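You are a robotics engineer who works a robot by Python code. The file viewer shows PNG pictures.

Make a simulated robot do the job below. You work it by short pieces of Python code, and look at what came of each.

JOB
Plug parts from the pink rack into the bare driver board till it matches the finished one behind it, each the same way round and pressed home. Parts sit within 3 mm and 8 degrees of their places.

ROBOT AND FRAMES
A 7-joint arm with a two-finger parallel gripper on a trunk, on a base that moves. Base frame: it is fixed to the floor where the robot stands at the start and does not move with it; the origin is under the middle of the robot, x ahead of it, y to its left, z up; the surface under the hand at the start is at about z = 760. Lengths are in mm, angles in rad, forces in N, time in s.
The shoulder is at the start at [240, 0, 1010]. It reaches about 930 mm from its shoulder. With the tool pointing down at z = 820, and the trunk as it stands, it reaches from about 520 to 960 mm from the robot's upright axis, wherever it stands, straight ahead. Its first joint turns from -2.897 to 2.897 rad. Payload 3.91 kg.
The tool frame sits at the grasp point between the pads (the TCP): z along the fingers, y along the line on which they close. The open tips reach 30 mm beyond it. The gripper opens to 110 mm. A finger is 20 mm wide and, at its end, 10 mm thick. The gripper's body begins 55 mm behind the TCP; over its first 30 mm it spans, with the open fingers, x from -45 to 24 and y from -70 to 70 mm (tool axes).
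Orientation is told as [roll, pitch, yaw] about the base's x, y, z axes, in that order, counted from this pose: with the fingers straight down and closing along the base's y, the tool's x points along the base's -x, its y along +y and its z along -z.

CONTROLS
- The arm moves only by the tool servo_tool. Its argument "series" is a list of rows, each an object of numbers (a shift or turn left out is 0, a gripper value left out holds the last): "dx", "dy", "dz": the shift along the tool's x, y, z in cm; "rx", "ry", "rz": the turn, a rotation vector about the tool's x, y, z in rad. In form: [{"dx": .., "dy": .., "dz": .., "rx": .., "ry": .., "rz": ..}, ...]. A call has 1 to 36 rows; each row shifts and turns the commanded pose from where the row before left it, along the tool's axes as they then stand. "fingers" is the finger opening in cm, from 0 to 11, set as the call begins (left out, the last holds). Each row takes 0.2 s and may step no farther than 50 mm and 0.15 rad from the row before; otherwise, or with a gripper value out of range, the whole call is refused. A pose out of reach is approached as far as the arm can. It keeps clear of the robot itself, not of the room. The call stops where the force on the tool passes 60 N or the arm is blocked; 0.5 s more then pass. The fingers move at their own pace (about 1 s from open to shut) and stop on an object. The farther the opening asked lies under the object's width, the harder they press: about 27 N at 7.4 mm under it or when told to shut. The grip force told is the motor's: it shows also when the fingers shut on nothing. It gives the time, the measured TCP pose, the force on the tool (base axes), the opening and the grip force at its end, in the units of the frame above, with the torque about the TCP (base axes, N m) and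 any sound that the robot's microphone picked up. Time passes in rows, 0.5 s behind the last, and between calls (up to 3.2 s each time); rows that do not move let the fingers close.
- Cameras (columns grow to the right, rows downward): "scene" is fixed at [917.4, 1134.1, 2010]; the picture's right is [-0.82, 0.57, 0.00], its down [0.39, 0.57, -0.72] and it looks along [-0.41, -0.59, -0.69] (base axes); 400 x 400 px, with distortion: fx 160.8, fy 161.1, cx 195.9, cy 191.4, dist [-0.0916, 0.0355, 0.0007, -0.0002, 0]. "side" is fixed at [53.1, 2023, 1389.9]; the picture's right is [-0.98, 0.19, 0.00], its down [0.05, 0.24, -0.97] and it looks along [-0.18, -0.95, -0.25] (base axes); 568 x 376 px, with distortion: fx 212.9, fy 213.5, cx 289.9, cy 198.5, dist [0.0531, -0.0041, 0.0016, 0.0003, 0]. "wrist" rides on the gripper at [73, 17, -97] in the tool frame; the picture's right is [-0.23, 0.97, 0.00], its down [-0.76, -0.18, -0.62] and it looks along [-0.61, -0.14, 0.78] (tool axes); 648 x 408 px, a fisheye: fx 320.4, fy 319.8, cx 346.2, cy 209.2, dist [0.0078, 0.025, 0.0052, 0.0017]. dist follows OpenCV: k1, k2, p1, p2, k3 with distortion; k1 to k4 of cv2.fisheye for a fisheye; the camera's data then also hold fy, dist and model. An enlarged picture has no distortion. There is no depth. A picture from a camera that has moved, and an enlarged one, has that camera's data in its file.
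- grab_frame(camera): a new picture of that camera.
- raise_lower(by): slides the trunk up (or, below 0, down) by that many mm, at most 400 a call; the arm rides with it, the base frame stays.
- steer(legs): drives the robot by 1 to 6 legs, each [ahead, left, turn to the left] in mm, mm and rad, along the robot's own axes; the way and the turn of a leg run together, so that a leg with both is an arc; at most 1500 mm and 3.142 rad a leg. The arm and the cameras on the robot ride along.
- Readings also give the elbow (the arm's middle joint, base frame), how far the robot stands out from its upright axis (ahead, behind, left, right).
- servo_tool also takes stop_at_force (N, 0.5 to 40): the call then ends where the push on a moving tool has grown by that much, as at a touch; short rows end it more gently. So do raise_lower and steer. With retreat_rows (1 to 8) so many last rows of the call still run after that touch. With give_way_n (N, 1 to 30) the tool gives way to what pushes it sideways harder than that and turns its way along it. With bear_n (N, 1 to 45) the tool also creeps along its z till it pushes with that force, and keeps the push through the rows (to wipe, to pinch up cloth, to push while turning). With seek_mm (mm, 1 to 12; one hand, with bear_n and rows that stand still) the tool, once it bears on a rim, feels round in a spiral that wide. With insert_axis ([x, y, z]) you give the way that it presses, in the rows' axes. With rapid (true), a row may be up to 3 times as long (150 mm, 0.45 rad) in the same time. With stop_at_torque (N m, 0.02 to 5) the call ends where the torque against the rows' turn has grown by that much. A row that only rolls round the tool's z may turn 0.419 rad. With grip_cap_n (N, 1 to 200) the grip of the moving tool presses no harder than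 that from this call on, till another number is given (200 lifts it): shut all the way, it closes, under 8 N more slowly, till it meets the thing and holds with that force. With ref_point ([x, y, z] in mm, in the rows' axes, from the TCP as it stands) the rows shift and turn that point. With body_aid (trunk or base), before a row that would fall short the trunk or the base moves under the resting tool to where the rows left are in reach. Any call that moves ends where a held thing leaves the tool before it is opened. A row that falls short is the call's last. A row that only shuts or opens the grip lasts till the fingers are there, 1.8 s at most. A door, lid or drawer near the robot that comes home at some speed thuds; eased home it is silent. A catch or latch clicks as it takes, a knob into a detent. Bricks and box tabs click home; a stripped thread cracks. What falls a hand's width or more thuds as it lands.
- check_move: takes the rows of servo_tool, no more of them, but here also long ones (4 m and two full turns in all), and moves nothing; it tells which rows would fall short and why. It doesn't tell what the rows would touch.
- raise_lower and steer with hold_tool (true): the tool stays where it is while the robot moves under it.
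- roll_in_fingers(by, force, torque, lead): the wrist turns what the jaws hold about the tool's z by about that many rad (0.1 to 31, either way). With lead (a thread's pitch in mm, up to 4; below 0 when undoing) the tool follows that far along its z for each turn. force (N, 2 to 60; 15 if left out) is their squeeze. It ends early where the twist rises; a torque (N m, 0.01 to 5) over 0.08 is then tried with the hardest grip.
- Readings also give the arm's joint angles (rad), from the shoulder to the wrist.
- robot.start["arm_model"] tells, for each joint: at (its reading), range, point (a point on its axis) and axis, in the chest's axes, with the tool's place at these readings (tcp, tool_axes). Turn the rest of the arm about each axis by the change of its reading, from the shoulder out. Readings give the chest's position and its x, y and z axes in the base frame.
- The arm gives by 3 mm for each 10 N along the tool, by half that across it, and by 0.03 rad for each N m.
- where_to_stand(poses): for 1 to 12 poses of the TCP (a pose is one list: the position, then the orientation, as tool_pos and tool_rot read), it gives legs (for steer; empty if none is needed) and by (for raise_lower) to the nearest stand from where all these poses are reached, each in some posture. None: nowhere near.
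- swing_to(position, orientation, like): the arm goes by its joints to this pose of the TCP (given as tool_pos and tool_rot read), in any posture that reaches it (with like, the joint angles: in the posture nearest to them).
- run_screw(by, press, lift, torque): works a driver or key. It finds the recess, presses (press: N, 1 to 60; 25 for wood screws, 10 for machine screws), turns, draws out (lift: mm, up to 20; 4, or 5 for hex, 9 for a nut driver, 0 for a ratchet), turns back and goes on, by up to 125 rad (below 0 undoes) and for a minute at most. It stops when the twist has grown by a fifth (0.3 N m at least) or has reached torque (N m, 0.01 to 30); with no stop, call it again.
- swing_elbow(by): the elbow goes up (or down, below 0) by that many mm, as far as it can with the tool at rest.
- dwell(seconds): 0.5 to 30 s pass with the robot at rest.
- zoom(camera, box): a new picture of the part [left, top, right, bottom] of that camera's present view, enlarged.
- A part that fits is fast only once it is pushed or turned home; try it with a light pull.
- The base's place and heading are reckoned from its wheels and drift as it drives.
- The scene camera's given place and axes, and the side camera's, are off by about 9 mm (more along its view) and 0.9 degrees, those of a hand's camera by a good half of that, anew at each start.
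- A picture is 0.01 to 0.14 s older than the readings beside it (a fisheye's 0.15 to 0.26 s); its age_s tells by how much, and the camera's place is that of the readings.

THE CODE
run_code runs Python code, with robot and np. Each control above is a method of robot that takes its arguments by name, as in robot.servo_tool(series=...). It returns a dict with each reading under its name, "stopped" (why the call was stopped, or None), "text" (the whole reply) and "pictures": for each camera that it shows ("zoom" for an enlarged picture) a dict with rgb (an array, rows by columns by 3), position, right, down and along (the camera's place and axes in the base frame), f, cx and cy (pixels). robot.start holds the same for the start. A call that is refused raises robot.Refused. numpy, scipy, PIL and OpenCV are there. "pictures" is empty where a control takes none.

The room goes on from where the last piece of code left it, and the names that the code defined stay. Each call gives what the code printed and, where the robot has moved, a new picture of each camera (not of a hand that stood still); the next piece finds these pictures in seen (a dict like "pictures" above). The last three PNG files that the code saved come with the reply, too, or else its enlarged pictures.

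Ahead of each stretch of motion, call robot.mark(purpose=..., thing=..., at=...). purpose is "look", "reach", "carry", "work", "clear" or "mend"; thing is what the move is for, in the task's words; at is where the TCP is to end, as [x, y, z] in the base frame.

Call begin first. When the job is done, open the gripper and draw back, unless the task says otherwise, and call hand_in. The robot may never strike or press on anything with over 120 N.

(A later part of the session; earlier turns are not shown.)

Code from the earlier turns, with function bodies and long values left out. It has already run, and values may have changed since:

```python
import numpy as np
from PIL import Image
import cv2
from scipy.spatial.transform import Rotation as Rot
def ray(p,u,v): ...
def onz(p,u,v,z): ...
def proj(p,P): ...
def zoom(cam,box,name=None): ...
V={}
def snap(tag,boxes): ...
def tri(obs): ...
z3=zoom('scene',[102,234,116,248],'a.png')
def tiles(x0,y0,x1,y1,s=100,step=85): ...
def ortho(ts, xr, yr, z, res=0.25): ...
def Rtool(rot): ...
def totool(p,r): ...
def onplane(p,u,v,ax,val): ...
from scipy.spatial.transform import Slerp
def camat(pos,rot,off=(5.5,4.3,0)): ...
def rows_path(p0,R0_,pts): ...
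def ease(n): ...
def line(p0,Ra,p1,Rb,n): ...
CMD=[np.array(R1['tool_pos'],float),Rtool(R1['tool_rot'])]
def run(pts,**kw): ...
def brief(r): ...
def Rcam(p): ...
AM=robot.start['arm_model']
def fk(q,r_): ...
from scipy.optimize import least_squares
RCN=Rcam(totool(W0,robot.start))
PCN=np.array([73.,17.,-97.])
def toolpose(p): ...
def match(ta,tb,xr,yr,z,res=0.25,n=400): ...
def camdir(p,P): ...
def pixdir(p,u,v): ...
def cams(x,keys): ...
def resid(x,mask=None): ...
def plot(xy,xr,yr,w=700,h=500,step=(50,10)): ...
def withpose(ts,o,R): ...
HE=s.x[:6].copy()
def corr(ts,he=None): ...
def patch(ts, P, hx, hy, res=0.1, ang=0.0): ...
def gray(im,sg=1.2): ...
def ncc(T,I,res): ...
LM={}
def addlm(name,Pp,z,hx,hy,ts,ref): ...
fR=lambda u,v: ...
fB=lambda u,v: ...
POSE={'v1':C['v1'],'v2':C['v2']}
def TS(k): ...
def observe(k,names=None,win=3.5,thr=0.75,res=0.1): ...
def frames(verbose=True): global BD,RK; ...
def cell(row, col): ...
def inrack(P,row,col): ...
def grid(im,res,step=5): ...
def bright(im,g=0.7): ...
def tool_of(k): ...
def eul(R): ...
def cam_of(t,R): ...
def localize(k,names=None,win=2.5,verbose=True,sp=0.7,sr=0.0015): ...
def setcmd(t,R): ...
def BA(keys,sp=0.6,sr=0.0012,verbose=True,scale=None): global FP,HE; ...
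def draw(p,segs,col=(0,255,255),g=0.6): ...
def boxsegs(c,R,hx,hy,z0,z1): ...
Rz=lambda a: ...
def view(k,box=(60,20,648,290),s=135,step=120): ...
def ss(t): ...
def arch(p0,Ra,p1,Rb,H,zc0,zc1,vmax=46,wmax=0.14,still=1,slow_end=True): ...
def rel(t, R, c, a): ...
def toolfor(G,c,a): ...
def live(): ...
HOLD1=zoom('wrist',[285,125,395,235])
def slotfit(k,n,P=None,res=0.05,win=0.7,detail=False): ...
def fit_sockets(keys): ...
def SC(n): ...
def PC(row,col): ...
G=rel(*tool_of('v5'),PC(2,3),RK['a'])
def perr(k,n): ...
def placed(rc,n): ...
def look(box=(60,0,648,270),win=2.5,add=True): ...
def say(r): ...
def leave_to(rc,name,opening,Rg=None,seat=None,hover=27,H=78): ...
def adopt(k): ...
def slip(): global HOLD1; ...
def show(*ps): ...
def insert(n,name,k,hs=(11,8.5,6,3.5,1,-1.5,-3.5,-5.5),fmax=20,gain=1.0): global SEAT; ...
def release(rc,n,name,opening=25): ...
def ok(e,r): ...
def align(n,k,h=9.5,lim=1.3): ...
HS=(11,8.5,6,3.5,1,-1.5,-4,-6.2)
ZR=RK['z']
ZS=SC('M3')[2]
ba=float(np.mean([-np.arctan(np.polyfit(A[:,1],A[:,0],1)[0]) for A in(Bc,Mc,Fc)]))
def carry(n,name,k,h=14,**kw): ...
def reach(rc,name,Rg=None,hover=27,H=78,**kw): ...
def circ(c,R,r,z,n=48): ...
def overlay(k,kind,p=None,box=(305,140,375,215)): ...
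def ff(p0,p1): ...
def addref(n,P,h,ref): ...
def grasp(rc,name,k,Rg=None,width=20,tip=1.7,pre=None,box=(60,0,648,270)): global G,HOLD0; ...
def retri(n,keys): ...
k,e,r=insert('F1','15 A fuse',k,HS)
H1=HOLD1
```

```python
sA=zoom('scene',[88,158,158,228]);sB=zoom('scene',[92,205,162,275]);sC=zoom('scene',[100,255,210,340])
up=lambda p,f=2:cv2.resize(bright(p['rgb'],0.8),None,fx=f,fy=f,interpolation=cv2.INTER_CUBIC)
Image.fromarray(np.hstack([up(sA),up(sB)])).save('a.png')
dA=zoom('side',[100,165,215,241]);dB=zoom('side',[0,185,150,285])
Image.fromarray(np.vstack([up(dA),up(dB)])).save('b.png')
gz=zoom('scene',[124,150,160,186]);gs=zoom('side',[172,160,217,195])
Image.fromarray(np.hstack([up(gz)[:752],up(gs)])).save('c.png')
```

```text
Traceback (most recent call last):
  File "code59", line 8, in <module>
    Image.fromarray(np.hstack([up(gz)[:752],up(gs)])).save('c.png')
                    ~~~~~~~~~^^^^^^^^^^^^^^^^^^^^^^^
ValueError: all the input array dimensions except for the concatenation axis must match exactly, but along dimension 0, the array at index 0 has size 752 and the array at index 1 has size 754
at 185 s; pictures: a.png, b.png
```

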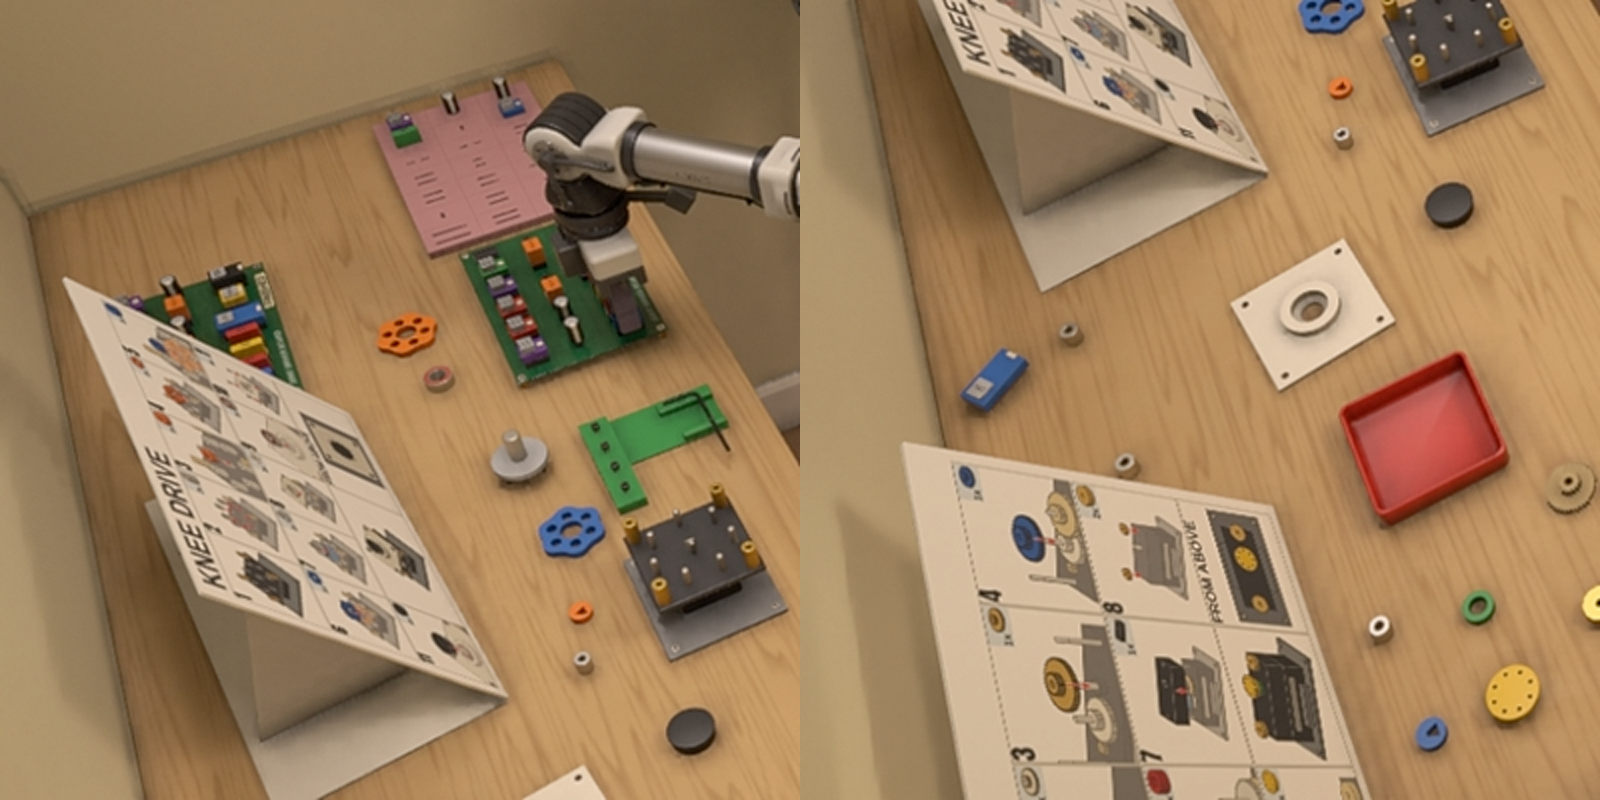

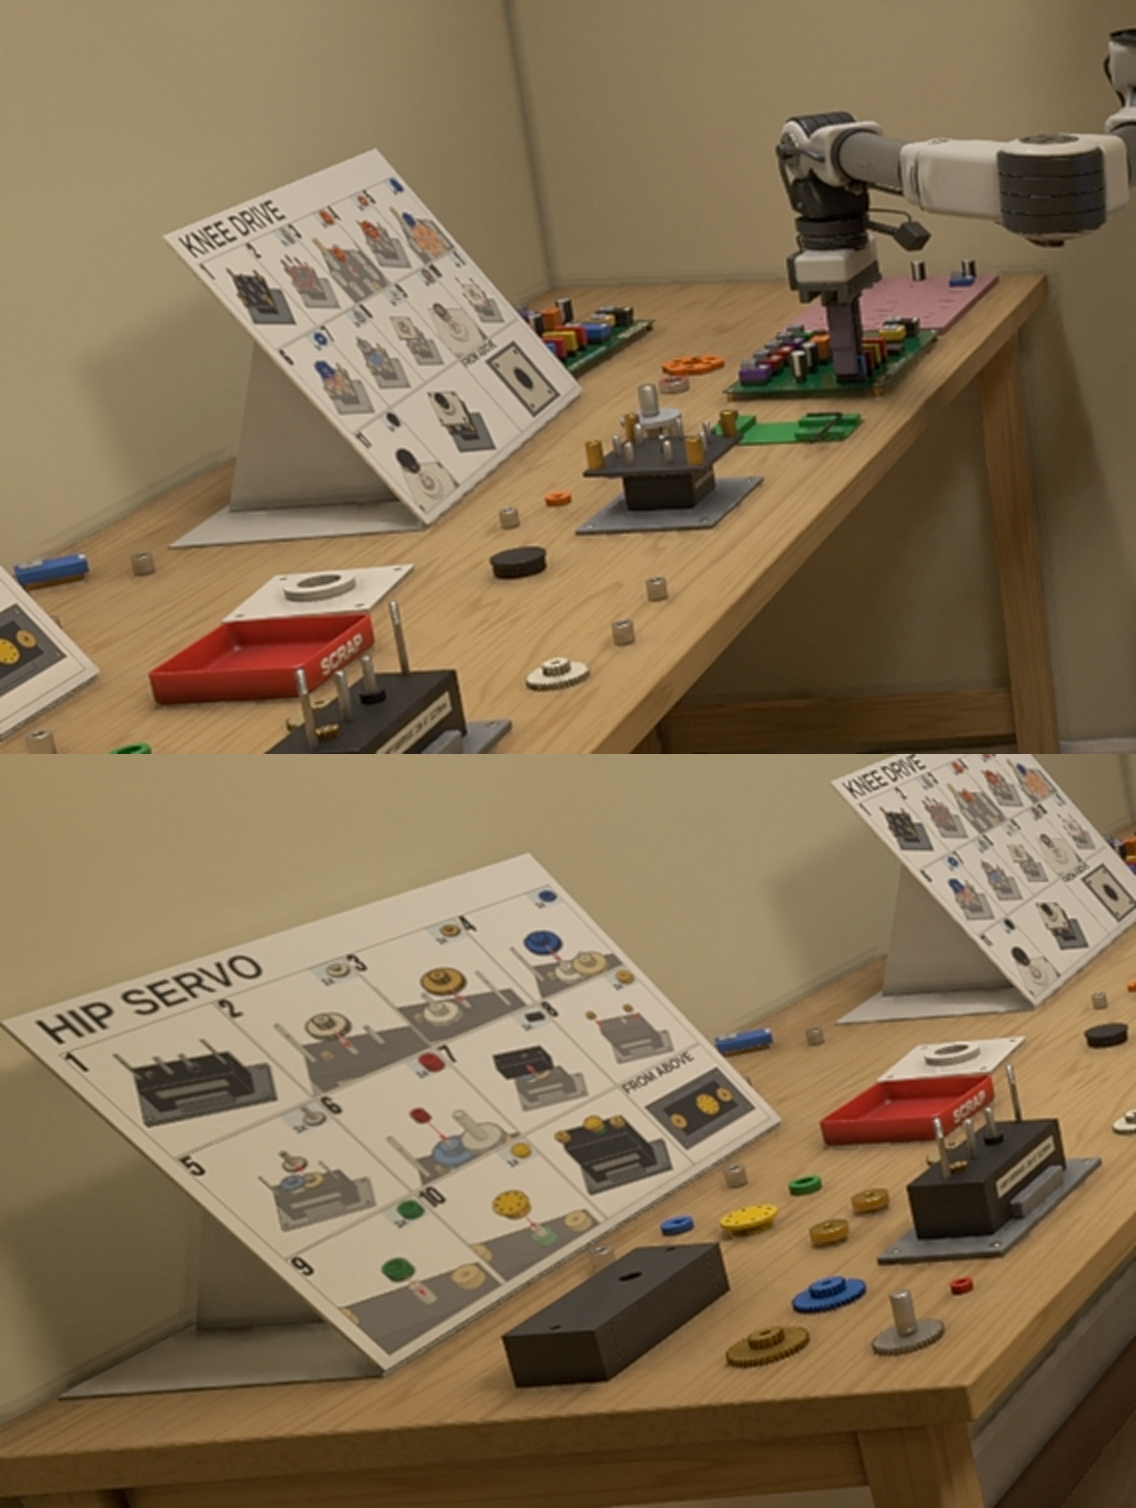

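```python
ZT=ZR-10
rc_=lambda a,b:np.array([*(RK['o']+(Rz(RK['a'])@[a*90,b*133,0])[:2]),ZR])
OBS={'s0':(LM['s0']['P'],(sA,521,378),(dA,735,390)),'s1':(LM['s1']['P'],(sA,465,257),None),'s3':(LM['s3']['P'],(sA,660,326),(dA,876,388)),
'rbl':(rc_(1,1),(sA,429,253),None),'rbr':(rc_(1,-1),(sA,374,124),None),'rfr':(rc_(-1,-1),(sA,519,82),(dA,997,276)),'tfr':(np.array([574.5,-812.5,ZT]),(sA,552,60),(dA,1047,276)),
'tbr':(ZT,(sA,30,218),(dA,553,287)),'k_tl':(None,(sA,199,595),(dA,164,236)),'k_tr':(None,(sA,65,278),(dA,375,149)),'k_bl':(ZT+2,(sA,506,698),(dA,428,526)),'k_br':(ZT+2,(sA,350,410),(dA,579,394)),
'k_base':(ZT+2,(sB,243,291),(dA,170,547)),'spacer':(None,(sB,271,328),(dA,142,556)),'tab':(None,(sB,212,355),(dA,80,558)),'chip':(None,(sB,181,388),(dA,36,564)),
'h_tr':(None,(sB,104,443),(dB,529,99)),'h_br':(ZT+2,(sB,475,505),(dB,779,369)),'wp0':(ZT+3,(sB,544,240),(dA,413,566)),'wp1':(ZT+3,(sB,432,303),(dA,277,576)),'puck':(None,(sB,649,201),(dA,518,555))}
free=[n for n,v in OBS.items() if not isinstance(v[0],np.ndarray)]
def adj(p,x):
    R=Rot.from_rotvec(x[:3]).as_matrix();return dict(p,position=np.array(p['position'])+x[3:6],right=R@p['right'],down=R@p['down'],along=R@p['along'])
def f(x):
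    out=[x[0:3]/0.016,x[3:6]/10,x[6:9]/0.016,x[9:12]/10]
    for n,v in OBS.items():
        P=v[0] if n not in free else x[12+3*free.index(n):15+3*free.index(n)]
        if n in free and v[0] is not None: out.append([(P[2]-v[0])/1.0])
        for j,o in enumerate(v[1:]):
            if o: out.append((proj(adj(o[0],x[6*j:6*j+6]),P)[0]-(np.array(o[1:])-0.5)/2)/0.8)
    return np.concatenate(out)
x0=np.concatenate([np.zeros(12)]+[tri([(o[0],o[1]/2,o[2]/2) for o in OBS[n][1:]])[0] for n in free])
s=least_squares(f,x0,x_scale='jac');XF=s.x.copy();print(s.x[:12].round(4),np.abs(s.fun).max().round(1),np.sqrt((s.fun**2).mean()).round(2))
PT={n:s.x[12+3*i:15+3*i] for i,n in enumerate(free)}
for n in free: print(n,PT[n].round(1))
sBc=adj(sB,XF[:6]);z3c=adj(z3,XF[:6])
for uv in [(60,2),(100,215),(143,440)]: print('back edge',onz(sBc,uv[0]/2,uv[1]/2,ZT).round(1))
for uv in [(192,125),(224,140),(172,200),(140,184)]: print('cpu top corner',onz(z3c,*uv,ZT+18).round(1))
for uv in [(68,0),(118,258)]: print('back edge',onz(z3c,*uv,ZT).round(1))
print('spacer2',onz(sBc,326/2,460/2,ZT+12).round(1))
gz=zoom('scene',[130,164,154,188]);gs=zoom('side',[176,172,200,196])
Image.fromarray(np.hstack([up(gz)[:750],up(gs)[:750]])).save('a.png')
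```

```text
[ 0.0232 -0.0072  0.0056  4.8151  4.8676 10.9889  0.0066  0.0053 -0.0038  6.3615  3.6889 10.0585] 2.7 0.86
tbr [1166.4 -840.4  761.4]
k_tl [1084.7  100.6 1025.8]
k_tr [1104.1 -315.5 1028.2]
k_bl [933.7  90.9 763.1]
k_br [ 955.3 -328.8  763.5]
k_base [1124.3  103.5  762.5]
spacer [1113.   161.1  774.6]
tab [1157.6  160.2  775.5]
chip [1182.9  174.3  775.9]
h_tr [1178.4  381.4 1025.9]
h_br [1027.   389.8  763.2]
wp0 [902.1 195.5 764.1]
wp1 [998.8 201.8 764.1]
puck [814.5 217.  776. ]
back edge [1191.1 -315.9  761. ]
back edge [1207.5  -41.3  761. ]
back edge [1221.1  194.4  761. ]
cpu top corner [1162.3  152.1  779. ]
cpu top corner [1148.8  173.1  779. ]
cpu top corner [1183.4  196.2  779. ]
cpu top corner [1196.7  175.   779. ]
back edge [1210.4    2.2  761. ]
back edge [1221.6  203.   761. ]
spacer2 [1107.   297.7  773. ]
at 185 s; pictures: a.png
```

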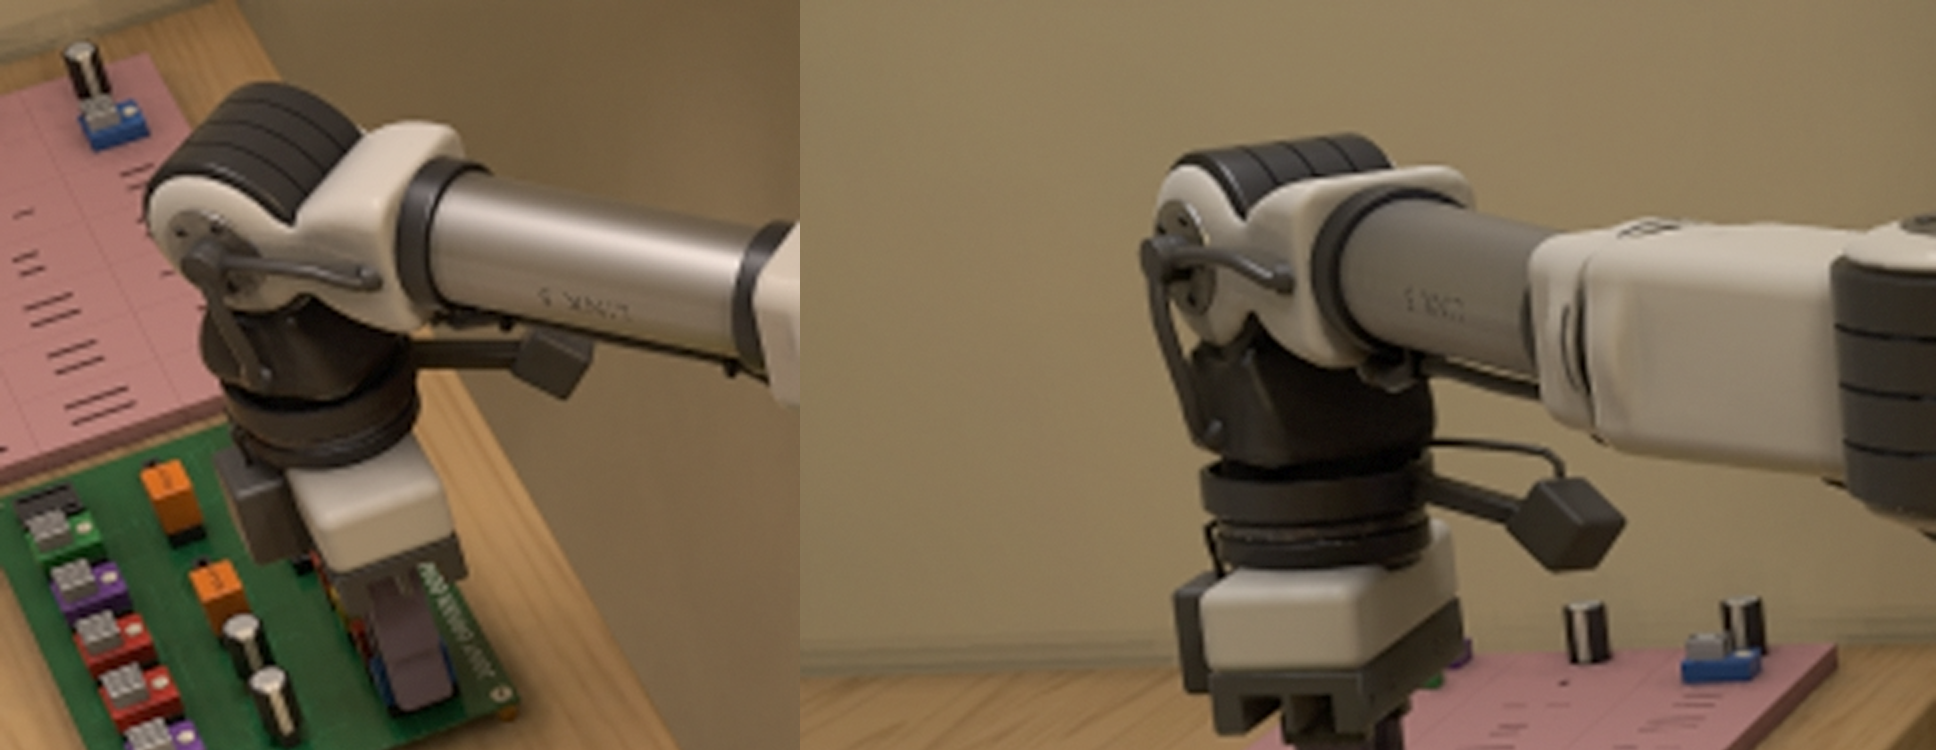

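```python
c1=zoom('scene',[84,166,100,182]);c2=zoom('side',[146,178,166,198])
Image.fromarray(np.hstack([up(c1)[:750],up(c2)[:750]])).save('a.png')
c1c=adj(c1,XF[:6]);c2c=adj(c2,XF[6:12])
ims=[]
for p in(c1c,c2c):
    sg=[]
    for gx in(0,15,30):
        P=PT['tbr']+Rz(-0.046)@[gx,-14.5,0];sg.append((P+[0,0,60],P+[0,0,75]))
    ims.append(cv2.resize(draw(p,sg,g=0.8),None,fx=2,fy=2)[:750])
Image.fromarray(np.hstack(ims)).save('b.png')
def ik(p,R,r_,q0,elbow_z=None):
    def fkq(q):
        T=np.eye(4);pts=[]
        for i in range(7):
            a=np.array(AM['axis'][i]);a=a/np.linalg.norm(a);c=np.array(AM['point'][i]);pts.append(T[:3,:3]@c+T[:3,3])
            Ri=Rot.from_rotvec(a*(q[i]-AM['at'][i])).as_matrix();Ti=np.eye(4);Ti[:3,:3]=Ri;Ti[:3,3]=c-Ri@c;T=T@Ti
        C=np.array(r_['chest axes']).T;o=np.array(r_['chest position'])
        return C@(T[:3,:3]@np.array(AM['tcp'])+T[:3,3])+o,C@T[:3,:3]@np.array(AM['tool_axes']).T,np.array(pts)@C.T+o
    def f(q):
        pp,RR,pts=fkq(q);return np.concatenate([pp-p,300*Rot.from_matrix(RR@R.T).as_rotvec(),[0.1*(pts[3,2]-(elbow_z or 1040))]])
    s=least_squares(f,q0);return s.x,fkq(s.x)[2],np.abs(s.fun[:6]).max()
def chest(x,y,z=1010): return {'chest axes':np.eye(3).tolist(),'chest position':[x+141,y,z]}
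q0=np.array(r['joint angles'])
Rg=Rtool([0,0,np.radians(28)])@Rot.from_euler('y',np.radians(-8)).as_matrix();print(Rg.round(2))
for b in[(240,160),(240,220),(260,160)]:
    q,pts,er=ik(np.array([1168,170,801.]),Rg,chest(*b),q0);print(b,q.round(2),er.round(2),'elbow',pts[3].round(0),'wrist',pts[5].round(0))
for b in[(99,-382),(50,-382),(20,-382)]:
    for nm,P,dl in[('purple',PC(0,6),90),('cap16',PC(1,6),100),('cap26',PC(2,6),110),('B6',SC('B6'),90),('M4',SC('M4'),110),('F5',SC('F5'),0)]:
        q,pts,er=ik(P+[0,0,33],Rtool([0,0,-0.046-np.radians(dl)]),chest(*b),np.array([-0.4,1.7,1.6,1.9,1.5,1.5,-2.8 if dl else 2]));print(b,nm,q.round(2),er.round(2))
```

```text
[[-0.87 -0.47  0.12]
 [-0.46  0.88  0.07]
 [-0.14  0.   -0.99]]
(240, 160) [-0.5   1.67  1.77  1.03  1.5   1.38  2.13] 0.0 elbow [ 813.  301. 1040.] wrist [1143.  157. 1004.]
(240, 220) [-0.4   1.67  1.78  1.01  1.49  1.39  2.05] 0.0 elbow [ 825.  326. 1040.] wrist [1143.  157. 1004.]
(260, 160) [-0.56  1.67  1.74  1.15  1.53  1.39  2.06] 0.0 elbow [ 823.  322. 1040.] wrist [1143.  157. 1004.]
(99, -382) purple [-0.01  1.66  1.68  1.48  1.47  1.47 -2.98] 0.0
(99, -382) cap16 [-0.04  1.66  1.66  1.67  1.49  1.48 -2.98] 0.0
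(99, -382) cap26 [-0.04  1.66  1.64  1.84  1.5   1.48 -2.97] 0.0
(99, -382) B6 [-0.82  1.66  1.6   2.05  1.51  1.51 -2.75] 0.0
(99, -382) M4 [-1.07  1.66  1.59  2.21  1.51  1.51 -2.32] 0.0
(99, -382) F5 [-1.17  1.65  1.57  2.38  1.51  1.51  1.98] 0.0
(50, -382) purple [ 0.03  1.67  1.7   1.29  1.44  1.47 -2.83] 0.0
(50, -382) cap16 [-0.03  1.66  1.67  1.52  1.47  1.48 -2.84] 0.0
(50, -382) cap26 [-0.05  1.66  1.65  1.71  1.49  1.48 -2.83] 0.0
(50, -382) B6 [-0.75  1.66  1.61  1.87  1.5   1.51 -2.64] 0.0
(50, -382) M4 [-0.99  1.66  1.6   2.05  1.51  1.51 -2.23] 0.0
(50, -382) F5 [-1.09  1.66  1.59  2.22  1.51  1.51  2.06] 0.0
(20, -382) purple [ 0.07  1.67  1.73  1.16  1.42  1.47 -2.74] 0.0
(20, -382) cap16 [-0.01  1.67  1.68  1.42  1.46  1.47 -2.75] 0.0
(20, -382) cap26 [-0.04  1.66  1.66  1.63  1.48  1.48 -2.75] 0.0
(20, -382) B6 [-0.71  1.66  1.62  1.76  1.49  1.51 -2.58] 0.0
(20, -382) M4 [-0.94  1.66  1.61  1.94  1.5   1.51 -2.18] 0.0
(20, -382) F5 [-1.04  1.66  1.59  2.12  1.51  1.51  2.11] 0.0
at 185 s; pictures: a.png, b.png
```

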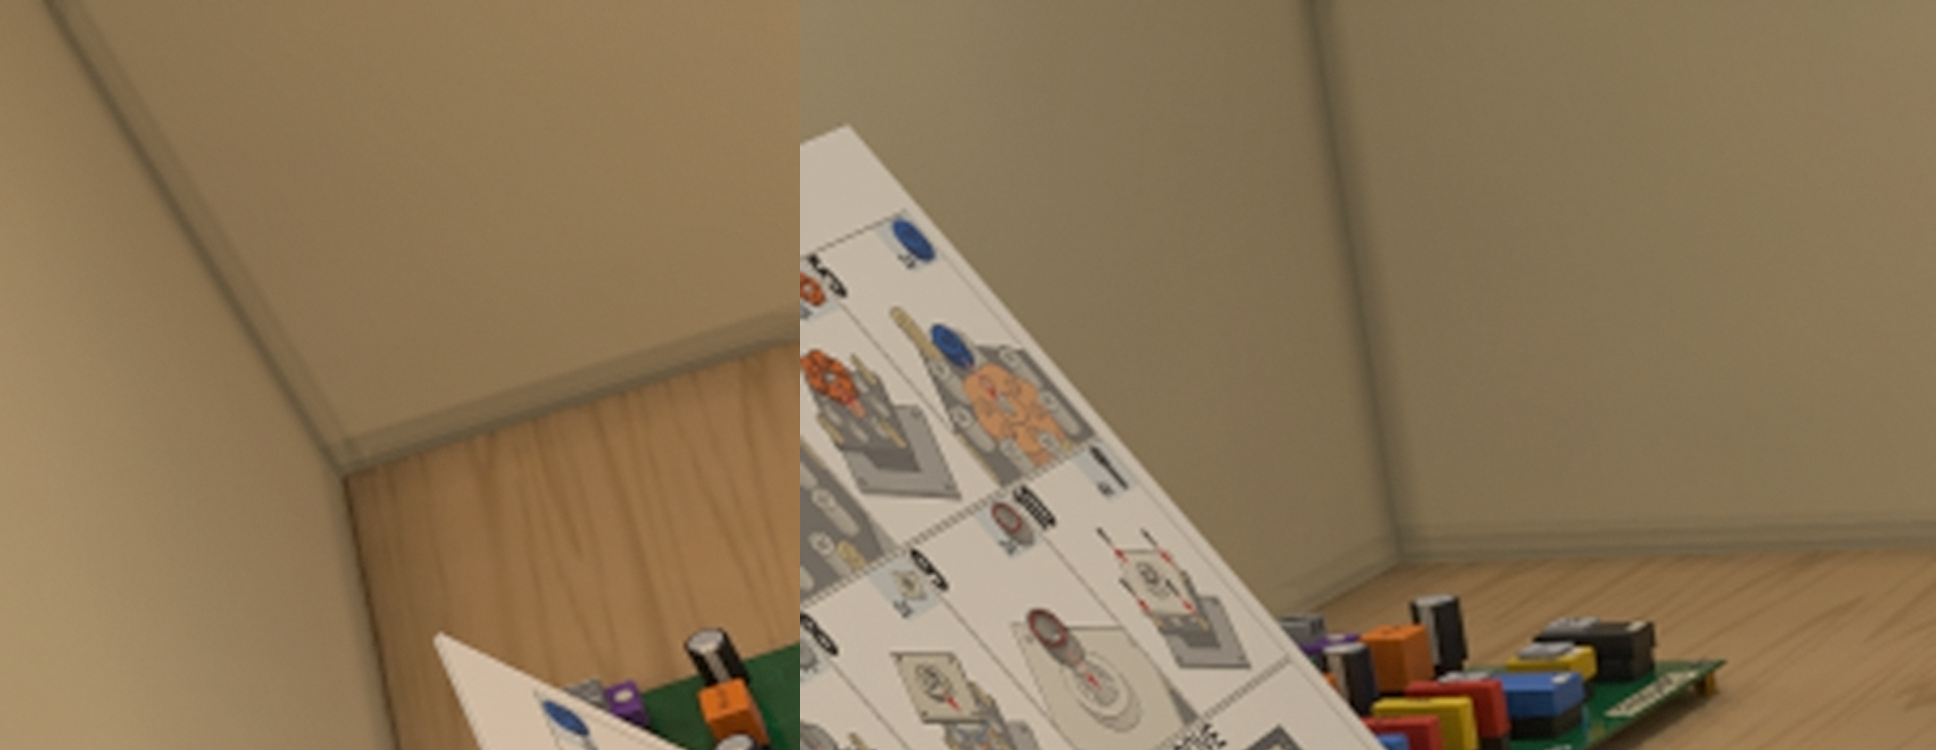

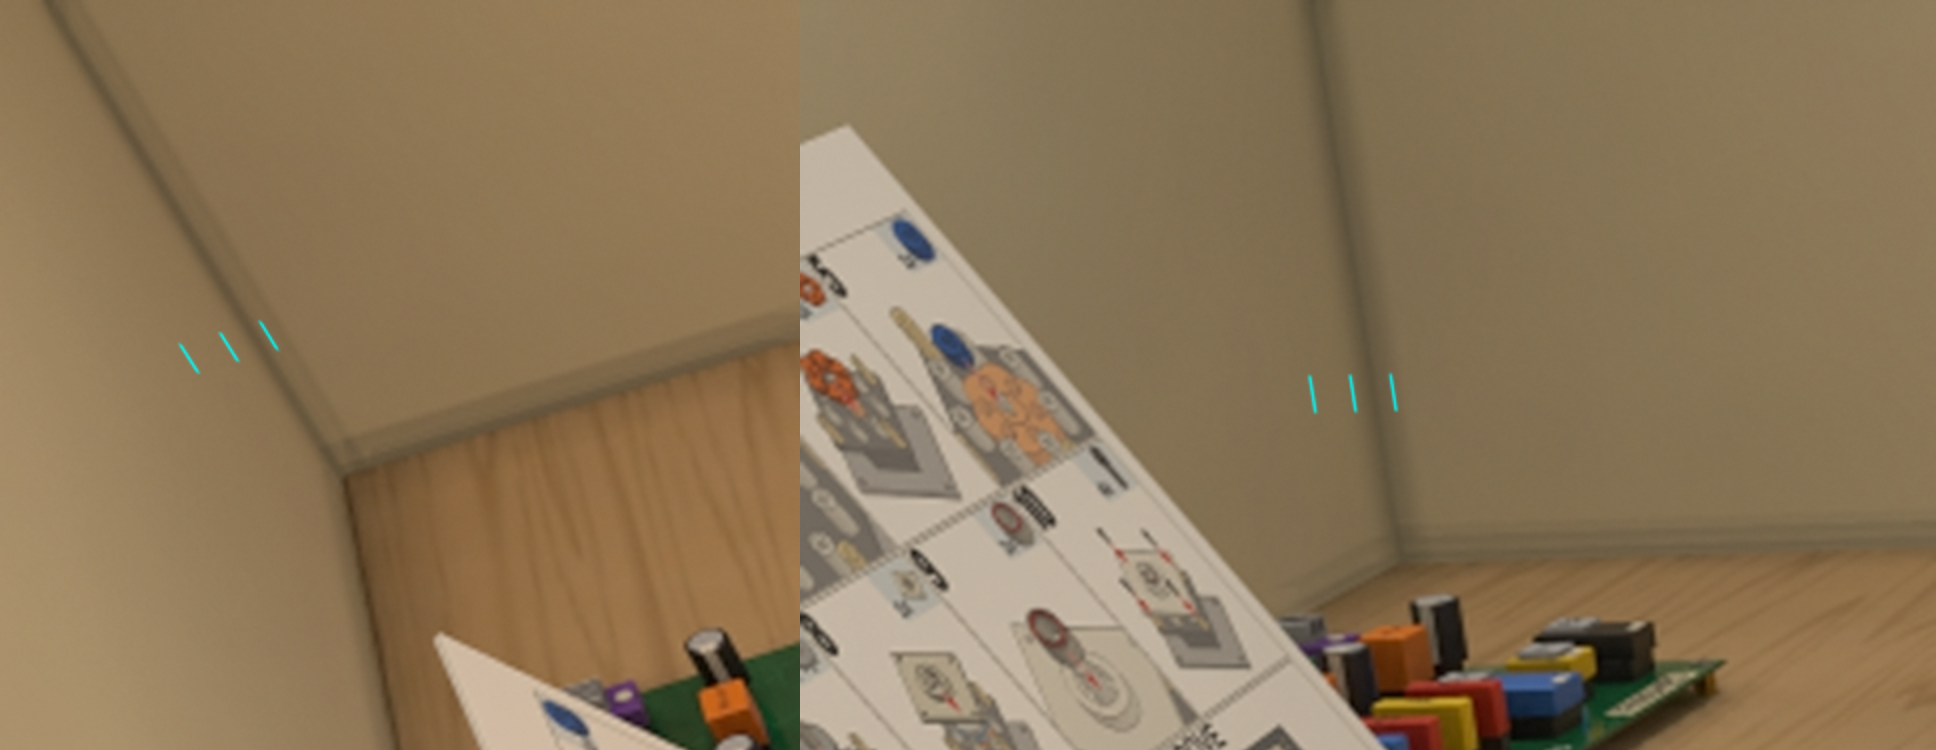

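```python
p0=CMD[0].copy();Ra=CMD[1];top=np.array([690,-279,925.]);Rb=Rtool([0,0,0.3])
sl=Slerp([0,1],Rot.from_matrix([Ra,Rb]))
pts=[(p0+[0,0,8],Ra),(p0+[0,0,26],Ra),(p0+(top-p0)*np.array([0.15,0.15,0.5]),sl(0.15).as_matrix()),(p0+(top-p0)*np.array([0.5,0.5,0.75]),sl(0.5).as_matrix()),(p0+(top-p0)*np.array([0.85,0.85,0.93]),sl(0.85).as_matrix()),(top,Rb)]
robot.mark(purpose='clear',thing='15 A fuse',at=top.tolist())
r=run(pts);say(r)
robot.mark(purpose='reach',thing='CPU lying on the bench',at=[836,293,925])
r=robot.steer(legs=[[147,572,0]]);print(r['text']);RS=r
Image.fromarray(np.zeros((8,8,3),np.uint8)).save('a.png')
```

```text
t 186.9 F [1.2, 0.1, -0.4] T [0.01, 0.04, -0.03] open 13.7 0.1 j7 1.995 None []
clock: 191.8
tool_pos: [835.6, 313.1, 923.1]
tool_rot: [0.0, 0.001, 0.295]
wrist_force: [0.3, 0.2, -0.3]
ft_torque: [-0.02, 0.0, -0.01]
opening: 13.7
grip_force: 0.1
joint angles: [-1.417, 1.716, 1.309, 2.229, 1.295, 1.684, 1.998]
elbow: [573.4, 557.6, 1077.4]
trunk travel left (down, up): [-531.0, 151.0]
robot x, y, heading: [247.4, 208.9, -0.001]
stands out: [641.0, 340.0, 416.0, 340.0]
chest position: [385.4, 212.1, 1017.0]
chest axes: [[1.0, -0.0014, -0.0001], [0.0014, 1.0, -0.0005], [0.0001, 0.0005, 1.0]]
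at 192 s; pictures: scene, wrist, side, a.png
```

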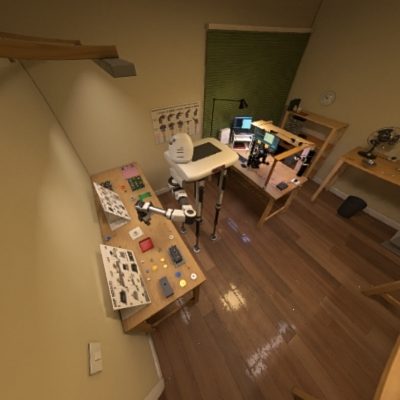

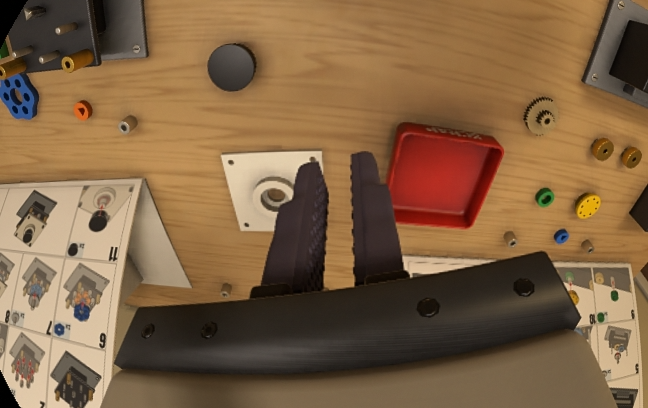

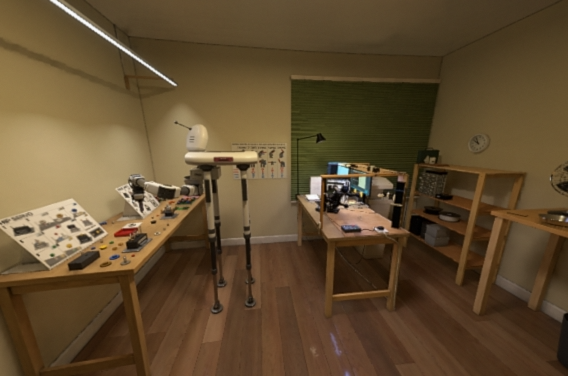

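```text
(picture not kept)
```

```python
w=corr([seen['wrist']])[0]
za=corr([zoom('wrist',[110,140,270,300])])[0];Image.fromarray(bright(za['rgb'])).save('a.png')
zb=corr([zoom('wrist',[0,170,240,408])])[0];Image.fromarray(bright(zb['rgb'])).save('b.png')
for n in('k_bl','k_base','spacer','wp0','wp1','puck','h_br','k_tl'): print(n,PT[n].round(0),proj(za,PT[n]).round(0),proj(zb,PT[n]).round(0),proj(w,PT[n]).round(0))
```

```text
k_bl [934.  91. 763.] [[153. 180.]] [[384.  24.]] [[137. 180.]]
k_base [1124.  103.  763.] [[356. 544.]] [[443. 129.]] [[188. 288.]]
spacer [1113.  161.  775.] [[473. 557.]] [[477. 133.]] [[220. 294.]]
wp0 [902. 195. 764.] [[465. 113.]] [[474.   4.]] [[216. 156.]]
wp1 [999. 202. 764.] [[535. 349.]] [[495.  73.]] [[235. 231.]]
puck [814. 217. 776.] [[ 466. -185.]] [[475. -82.]] [[223.  70.]]
h_br [1027.  390.  763.] [[1030.  423.]] [[638.  94.]] [[396. 256.]]
k_tl [1085.  101. 1026.] [[-262. 1507.]] [[264. 408.]] [[105. 467.]]
at 192 s; pictures: a.png, b.png
```

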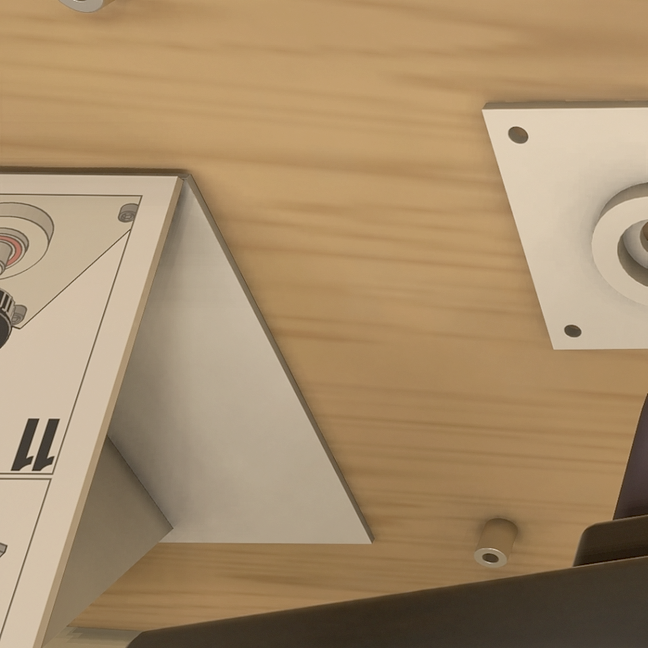

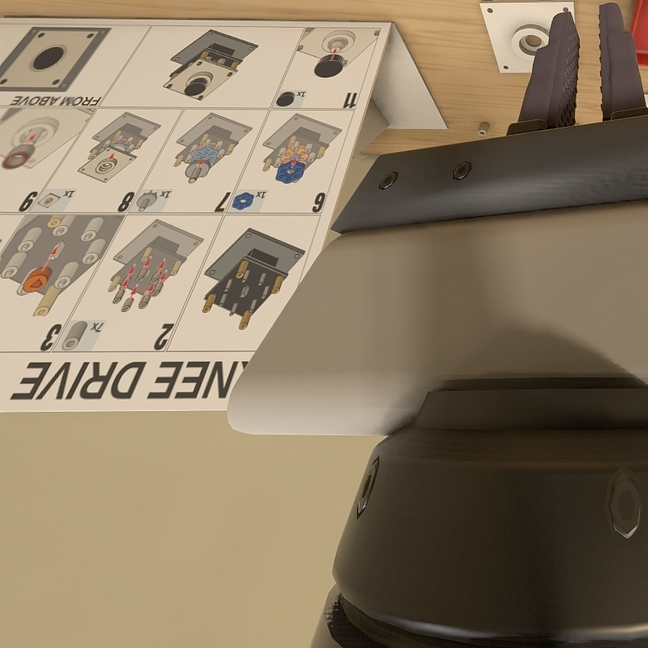

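```python
for n,uv,z in[('k_bl',(182,177),764),('k_base',(371,542),762.5),('spacer',(490,557),775),('wp0',(483,110),764),('wp1',(553,349),764)]:
    P=onz(za,*uv,z);print(n,P.round(1),(P-PT[n]).round(1))
# sign's left edge: a line in the sign's plane
a,b,c=PT['k_bl'],PT['k_br'],PT['k_tl'];nrm=np.cross(b-a,c-a);nrm/=np.linalg.norm(nrm)
for p,uv in[(za,(178,178)),(za,(32,648)),(zb,(330,230))]:
    d=ray(p,*uv);o=p['position'];print('edge',(o+d*((a-o)@nrm)/(d@nrm)).round(1))
CPU0=np.array([1171,180,778.])
def lean(yaw,th): return Rtool([0,0,yaw])@Rot.from_euler('y',-th).as_matrix()
for P,yaw,th in[((1110,205,880),0.5,0.15),((1115,195,870),0.5,0.17),((1120,200,880),0.55,0.17)]:
    Rg=lean(yaw,th);o,Rc=cam_of(np.array(P,float),Rg);q=withpose([w],o,Rc)[0]
    qq,pts,er=ik(np.array(P,float),Rg,RS,np.array(RS['joint angles']))
    print(P,proj(q,CPU0).round(0),'wrist',pts[5].round(0),'elbow',pts[3].round(0),'cam',o.round(0))
```

```text
k_bl [931.2 101.2 764. ] [-2.5 10.3  0.9]
k_base [1122.3  110.7  762.5] [-2.1  7.2 -0. ]
spacer [1112.1  168.4  775. ] [-0.8  7.3  0.4]
wp0 [900.7 201.2 764. ] [-1.4  5.7 -0.1]
wp1 [998.5 208.3 764. ] [-0.3  6.6 -0.1]
edge [932.9  98.4 762.3]
edge [1003.1  101.9  884.3]
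edge [1030.8  105.9  932.7]
(1110, 205, 880) [[283. 162.]] wrist [1083.  190. 1083.] elbow [ 793.  402. 1040.] cam [1018.  179.  966.]
(1115, 195, 870) [[295. 165.]] wrist [1085.  178. 1072.] elbow [ 797.  395. 1040.] cam [1022.  168.  955.]
(1120, 200, 880) [[287. 149.]] wrist [1090.  182. 1082.] elbow [ 799.  391. 1040.] cam [1028.  168.  965.]
at 192 s; pictures: none, as the robot has not moved
```

```python
t,R=toolpose(seen['wrist']);print(t,eul(R));setcmd(t,Rtool([0,0,0.2955]))
tg=np.array([1120,188,878.]);Rg=lean(0.52,0.16)
pts=line(CMD[0],CMD[1],tg,Rg,10);pts+=[pts[-1]]*3
print(robot.check_move(series=rows_path(CMD[0],CMD[1],pts))['text'])
robot.mark(purpose='reach',thing='CPU lying on the bench',at=[1168,178,800])
r=run(pts,fingers=3.6);say(r);print(r['tool_pos'],r['tool_rot'],r['elbow'])
V['c1']=tiles(60,0,648,290,s=135,step=120)+[zoom('wrist',[275,100,375,200])];t,R=toolpose(V['c1'][0]);POSE['c1']=cam_of(t,R);print(t,eul(R))
Image.fromarray(bright(V['c1'][-1]['rgb'])).save('a.png')
Image.fromarray(bright(ortho(TS('c1'),(1040,1260),(60,330),ZT,0.25))).save('b.png')
```

```text
[835.21542791 313.76350467 924.91051207] [-0.00086087  0.00005697  0.29348459]
every row is in reach
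t 194.5 F [0.47, 0.4, 0.25] T [0.01, 0.0, 0.01] open 35.7 0.1 j7 1.894 None []
[1118.2, 186.2, 876.4] [0.001, -0.16, 0.519] [799.5, 384.4, 1066.7]
[1118.19971646  186.74580222  877.10483959] [ 0.0002363  -0.15930989  0.51786303]
at 195 s; pictures: scene, wrist, side, a.png, b.png
```

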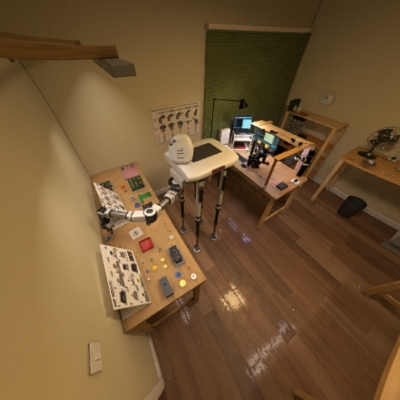

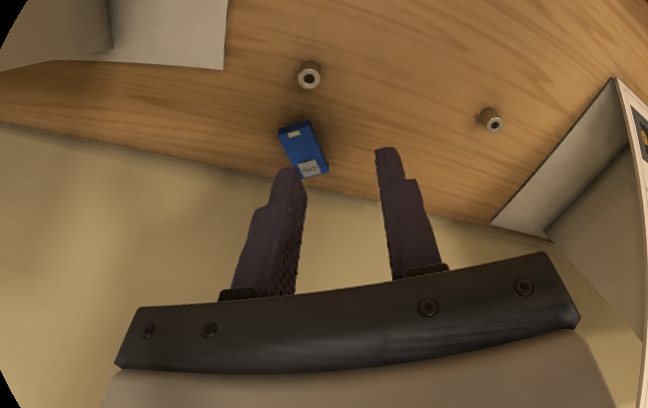

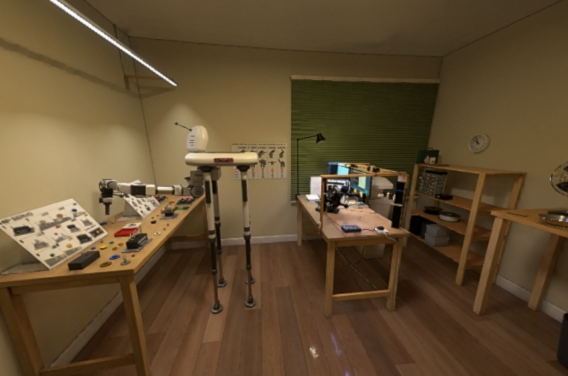

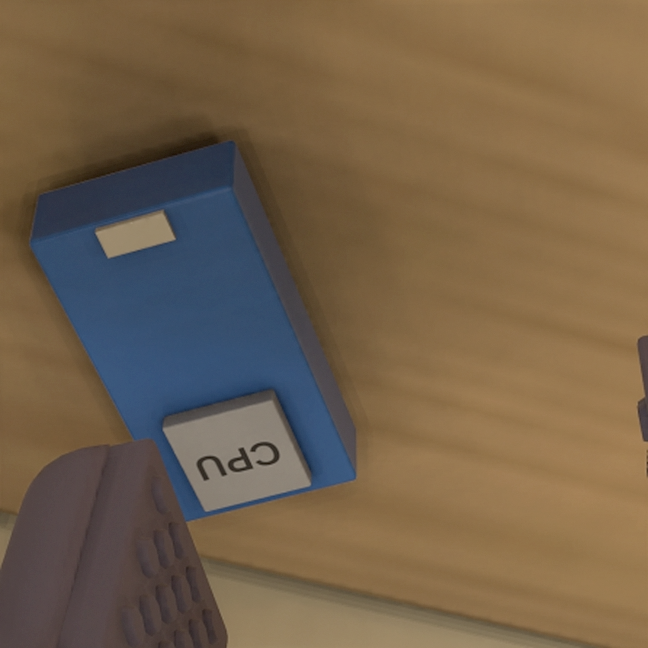

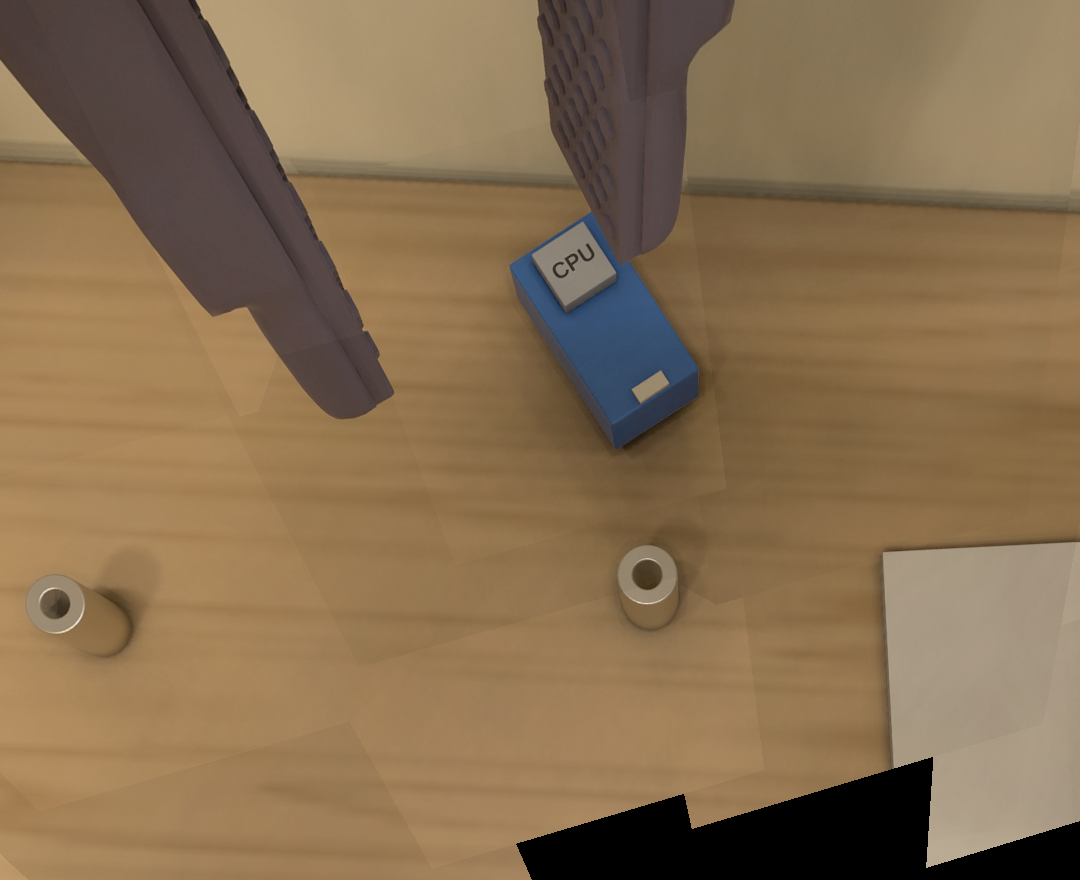

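```python
ts2=TS('v2');o=POSE['v2'][0]
Pp=np.array([1190-700*.25,-350-635*.25,785.]);Pp=o+(Pp-o)*(ZS+11-o[2])/(785-o[2]);print(Pp)
im=patch(ts2,Pp+[2,2,0],32,22,0.1,ba);Image.fromarray(grid(bright(im),0.1)).save('a.png')
pz=TS('c1')[-1]
CO=[((30,241),(-1,-1,1)),((235,186),(-1,1,1)),((356,480),(1,1,1)),((41,195),(-1,-1,0)),((233,141),(-1,1,0)),((356,428),(1,1,0))]
def fitcpu(p,CO,L=None,W=None,zprior=None):
    def f(x):
        P=np.array([np.array(x[:3])+Rz(x[3])@np.array([a*x[4]/2,b*x[5]/2,0.3+c*(x[6]-0.3)]) for _,(a,b,c) in CO])
        return np.concatenate([(proj(p,P)-np.array([c[0] for c in CO])).ravel(),[(x[2]-zprior[0])/zprior[1],(x[4]-L[0])/L[1],(x[5]-W[0])/W[1]]])
    s=least_squares(f,[1170,175,768,0.55,44,23,11]);print(s.x.round(3),np.abs(s.fun).max().round(2));return s.x
x=fitcpu(pz,CO,(44,5),(23,5),(ZT+7.5,0.1))
for uv in[(0,165),(500,186),(1000,209)]: print('edge',1260-uv[1]*.25,330-uv[0]*.25)
```

```text
[1009.76715836 -507.25909402  792.41588131]
[1167.552  177.469  768.53     0.57    43.227   23.522    9.697] 2.73
edge 1218.75 330.0
edge 1213.5 205.0
edge 1207.75 80.0
at 195 s; pictures: a.png
```

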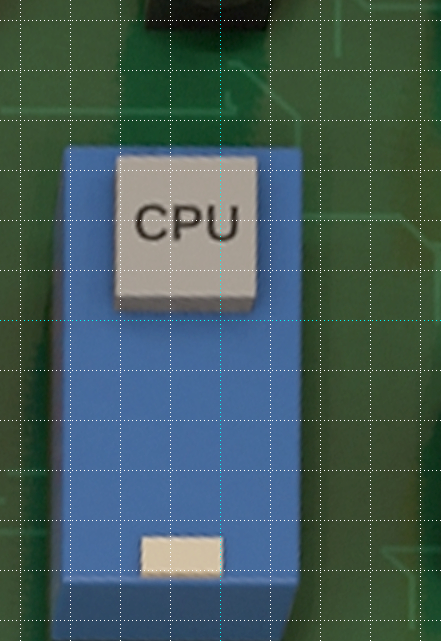

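```python
wt=withpose([seen['wrist']],PCN+HE[3:6],RCN@Rot.from_rotvec(HE[:3]).as_matrix())[0]
for uv in[(137,308),(546,252),(114,364),(581,322)]: print(uv,onplane(wt,*uv,0,24).round(1))
CP=x[:3].copy();CA=x[3]
def grasp_pose(CP,CA,s_=9,up=2.6,back=0):
    Rg=lean(CA-0.05,0.16);return CP+Rz(CA)@[-s_,0,up]-Rg[:,2]*(30+back),Rg
wn=np.array([np.cos(-0.0445),np.sin(-0.0445),0]);edge=np.array([1213.5,205,0])
def clear(t,R):
    pts={'body':(-24,-72,-55),'box':(-45,-35,-58),'finger':(-10,-30,30),'flange':(-33,-22,-105)}
    q,J,er=ik(t,R,RS,np.array(r['joint angles']),1065)
    fa=J[5]-J[3];fa/=np.linalg.norm(fa);ax=np.cross(fa,R[:,2]);ax/=np.linalg.norm(ax);d=PT['k_tl']+[-1,7.5,0]-J[5]
    print({n:round(float((edge-(t+R@np.array(p)))@wn),1) for n,p in pts.items()},'wrist',J[5].round(0),'sign corner: along axis',round(d@ax,1),'along forearm',round(d@fa,1),'along tool',round(d@R[:,2],1))
for back in(40,20,0): t_,R_=grasp_pose(CP,CA,back=back);print(t_.round(1));clear(t_,R_)
```

```text
(137, 308) [ 24.  -53.9 -56.3]
(546, 252) [ 24.   54.3 -56.6]
(114, 364) [ 24.  -53.2 -74.7]
(581, 322) [ 24.   53.8 -75.4]
[1150.3  167.1  840.2]
{'body': 10.3, 'box': 13.0, 'finger': 33.0, 'flange': 36.3} wrist [1122.  151. 1043.] sign corner: along axis -58.6 along forearm -8.1 along tool 7.9
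[1153.1  168.7  820.5]
{'body': 7.6, 'box': 10.3, 'finger': 30.3, 'flange': 33.6} wrist [1125.  152. 1023.] sign corner: along axis -58.5 along forearm -11.7 along tool -12.1
[1155.8  170.2  800.7]
{'body': 4.9, 'box': 7.6, 'finger': 27.6, 'flange': 30.9} wrist [1128.  154. 1003.] sign corner: along axis -58.4 along forearm -17.7 along tool -32.1
at 195 s; pictures: none, as the robot has not moved
```

```python
def grasp_pose(CP,CA,s_=8,up=2.6,back=0):
    Rg=lean(CA-0.015,0.16);return CP+Rz(CA)@[-s_,0,up]-Rg[:,2]*(30+back),Rg
CMD[0]=tool_of('c1')[0].copy()
tg,Rg=grasp_pose(CP,CA,back=28);print(tg)
p0=CMD[0].copy();sl=Slerp([0,1],Rot.from_matrix([CMD[1],Rg]))
pts=[(p0+(tg-p0)*np.array([a,a,b]),sl(a).as_matrix()) for a,b in((0.15,0.08),(0.35,0.2),(0.55,0.36),(0.72,0.52),(0.86,0.68),(0.96,0.85),(1,1))];pts+=[pts[-1]]*3
robot.mark(purpose='reach',thing='CPU lying on the bench',at=grasp_pose(CP,CA)[0].tolist())
r=run(pts,stop_at_force=4);say(r);print(r['tool_pos'],r['tool_rot'],r['elbow'])
V['c2']=tiles(60,0,648,290,s=135,step=120)+[zoom('wrist',[275,100,395,220])];t,R=toolpose(V['c2'][0]);POSE['c2']=cam_of(t,R);print(t,eul(R))
pz2=TS('c2')[-1]
Image.fromarray(draw(pz2,boxsegs(CP,Rz(CA),22,12,0.3,11),g=0.7)).save('a.png')
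c1=zoom('scene',[92,195,128,231]);c2=zoom('side',[92,170,137,230])
Image.fromarray(np.hstack([up(c1)[:750],up(c2)[:750]])).save('b.png')
```

```text
[1152.96078607  168.28649989  828.38883301]
t 197.8 F [-0.13, -0.18, 0.01] T [0.03, 0.02, 0.0] open 35.7 0.0 j7 1.92 None []
[1154.0, 166.6, 827.5] [-0.002, -0.158, 0.551] [821.5, 344.8, 1035.3]
[1154.31035869  168.24096051  829.05395639] [ 0.00266581 -0.15690123  0.55120104]
at 198 s; pictures: scene, wrist, side, a.png, b.png
```

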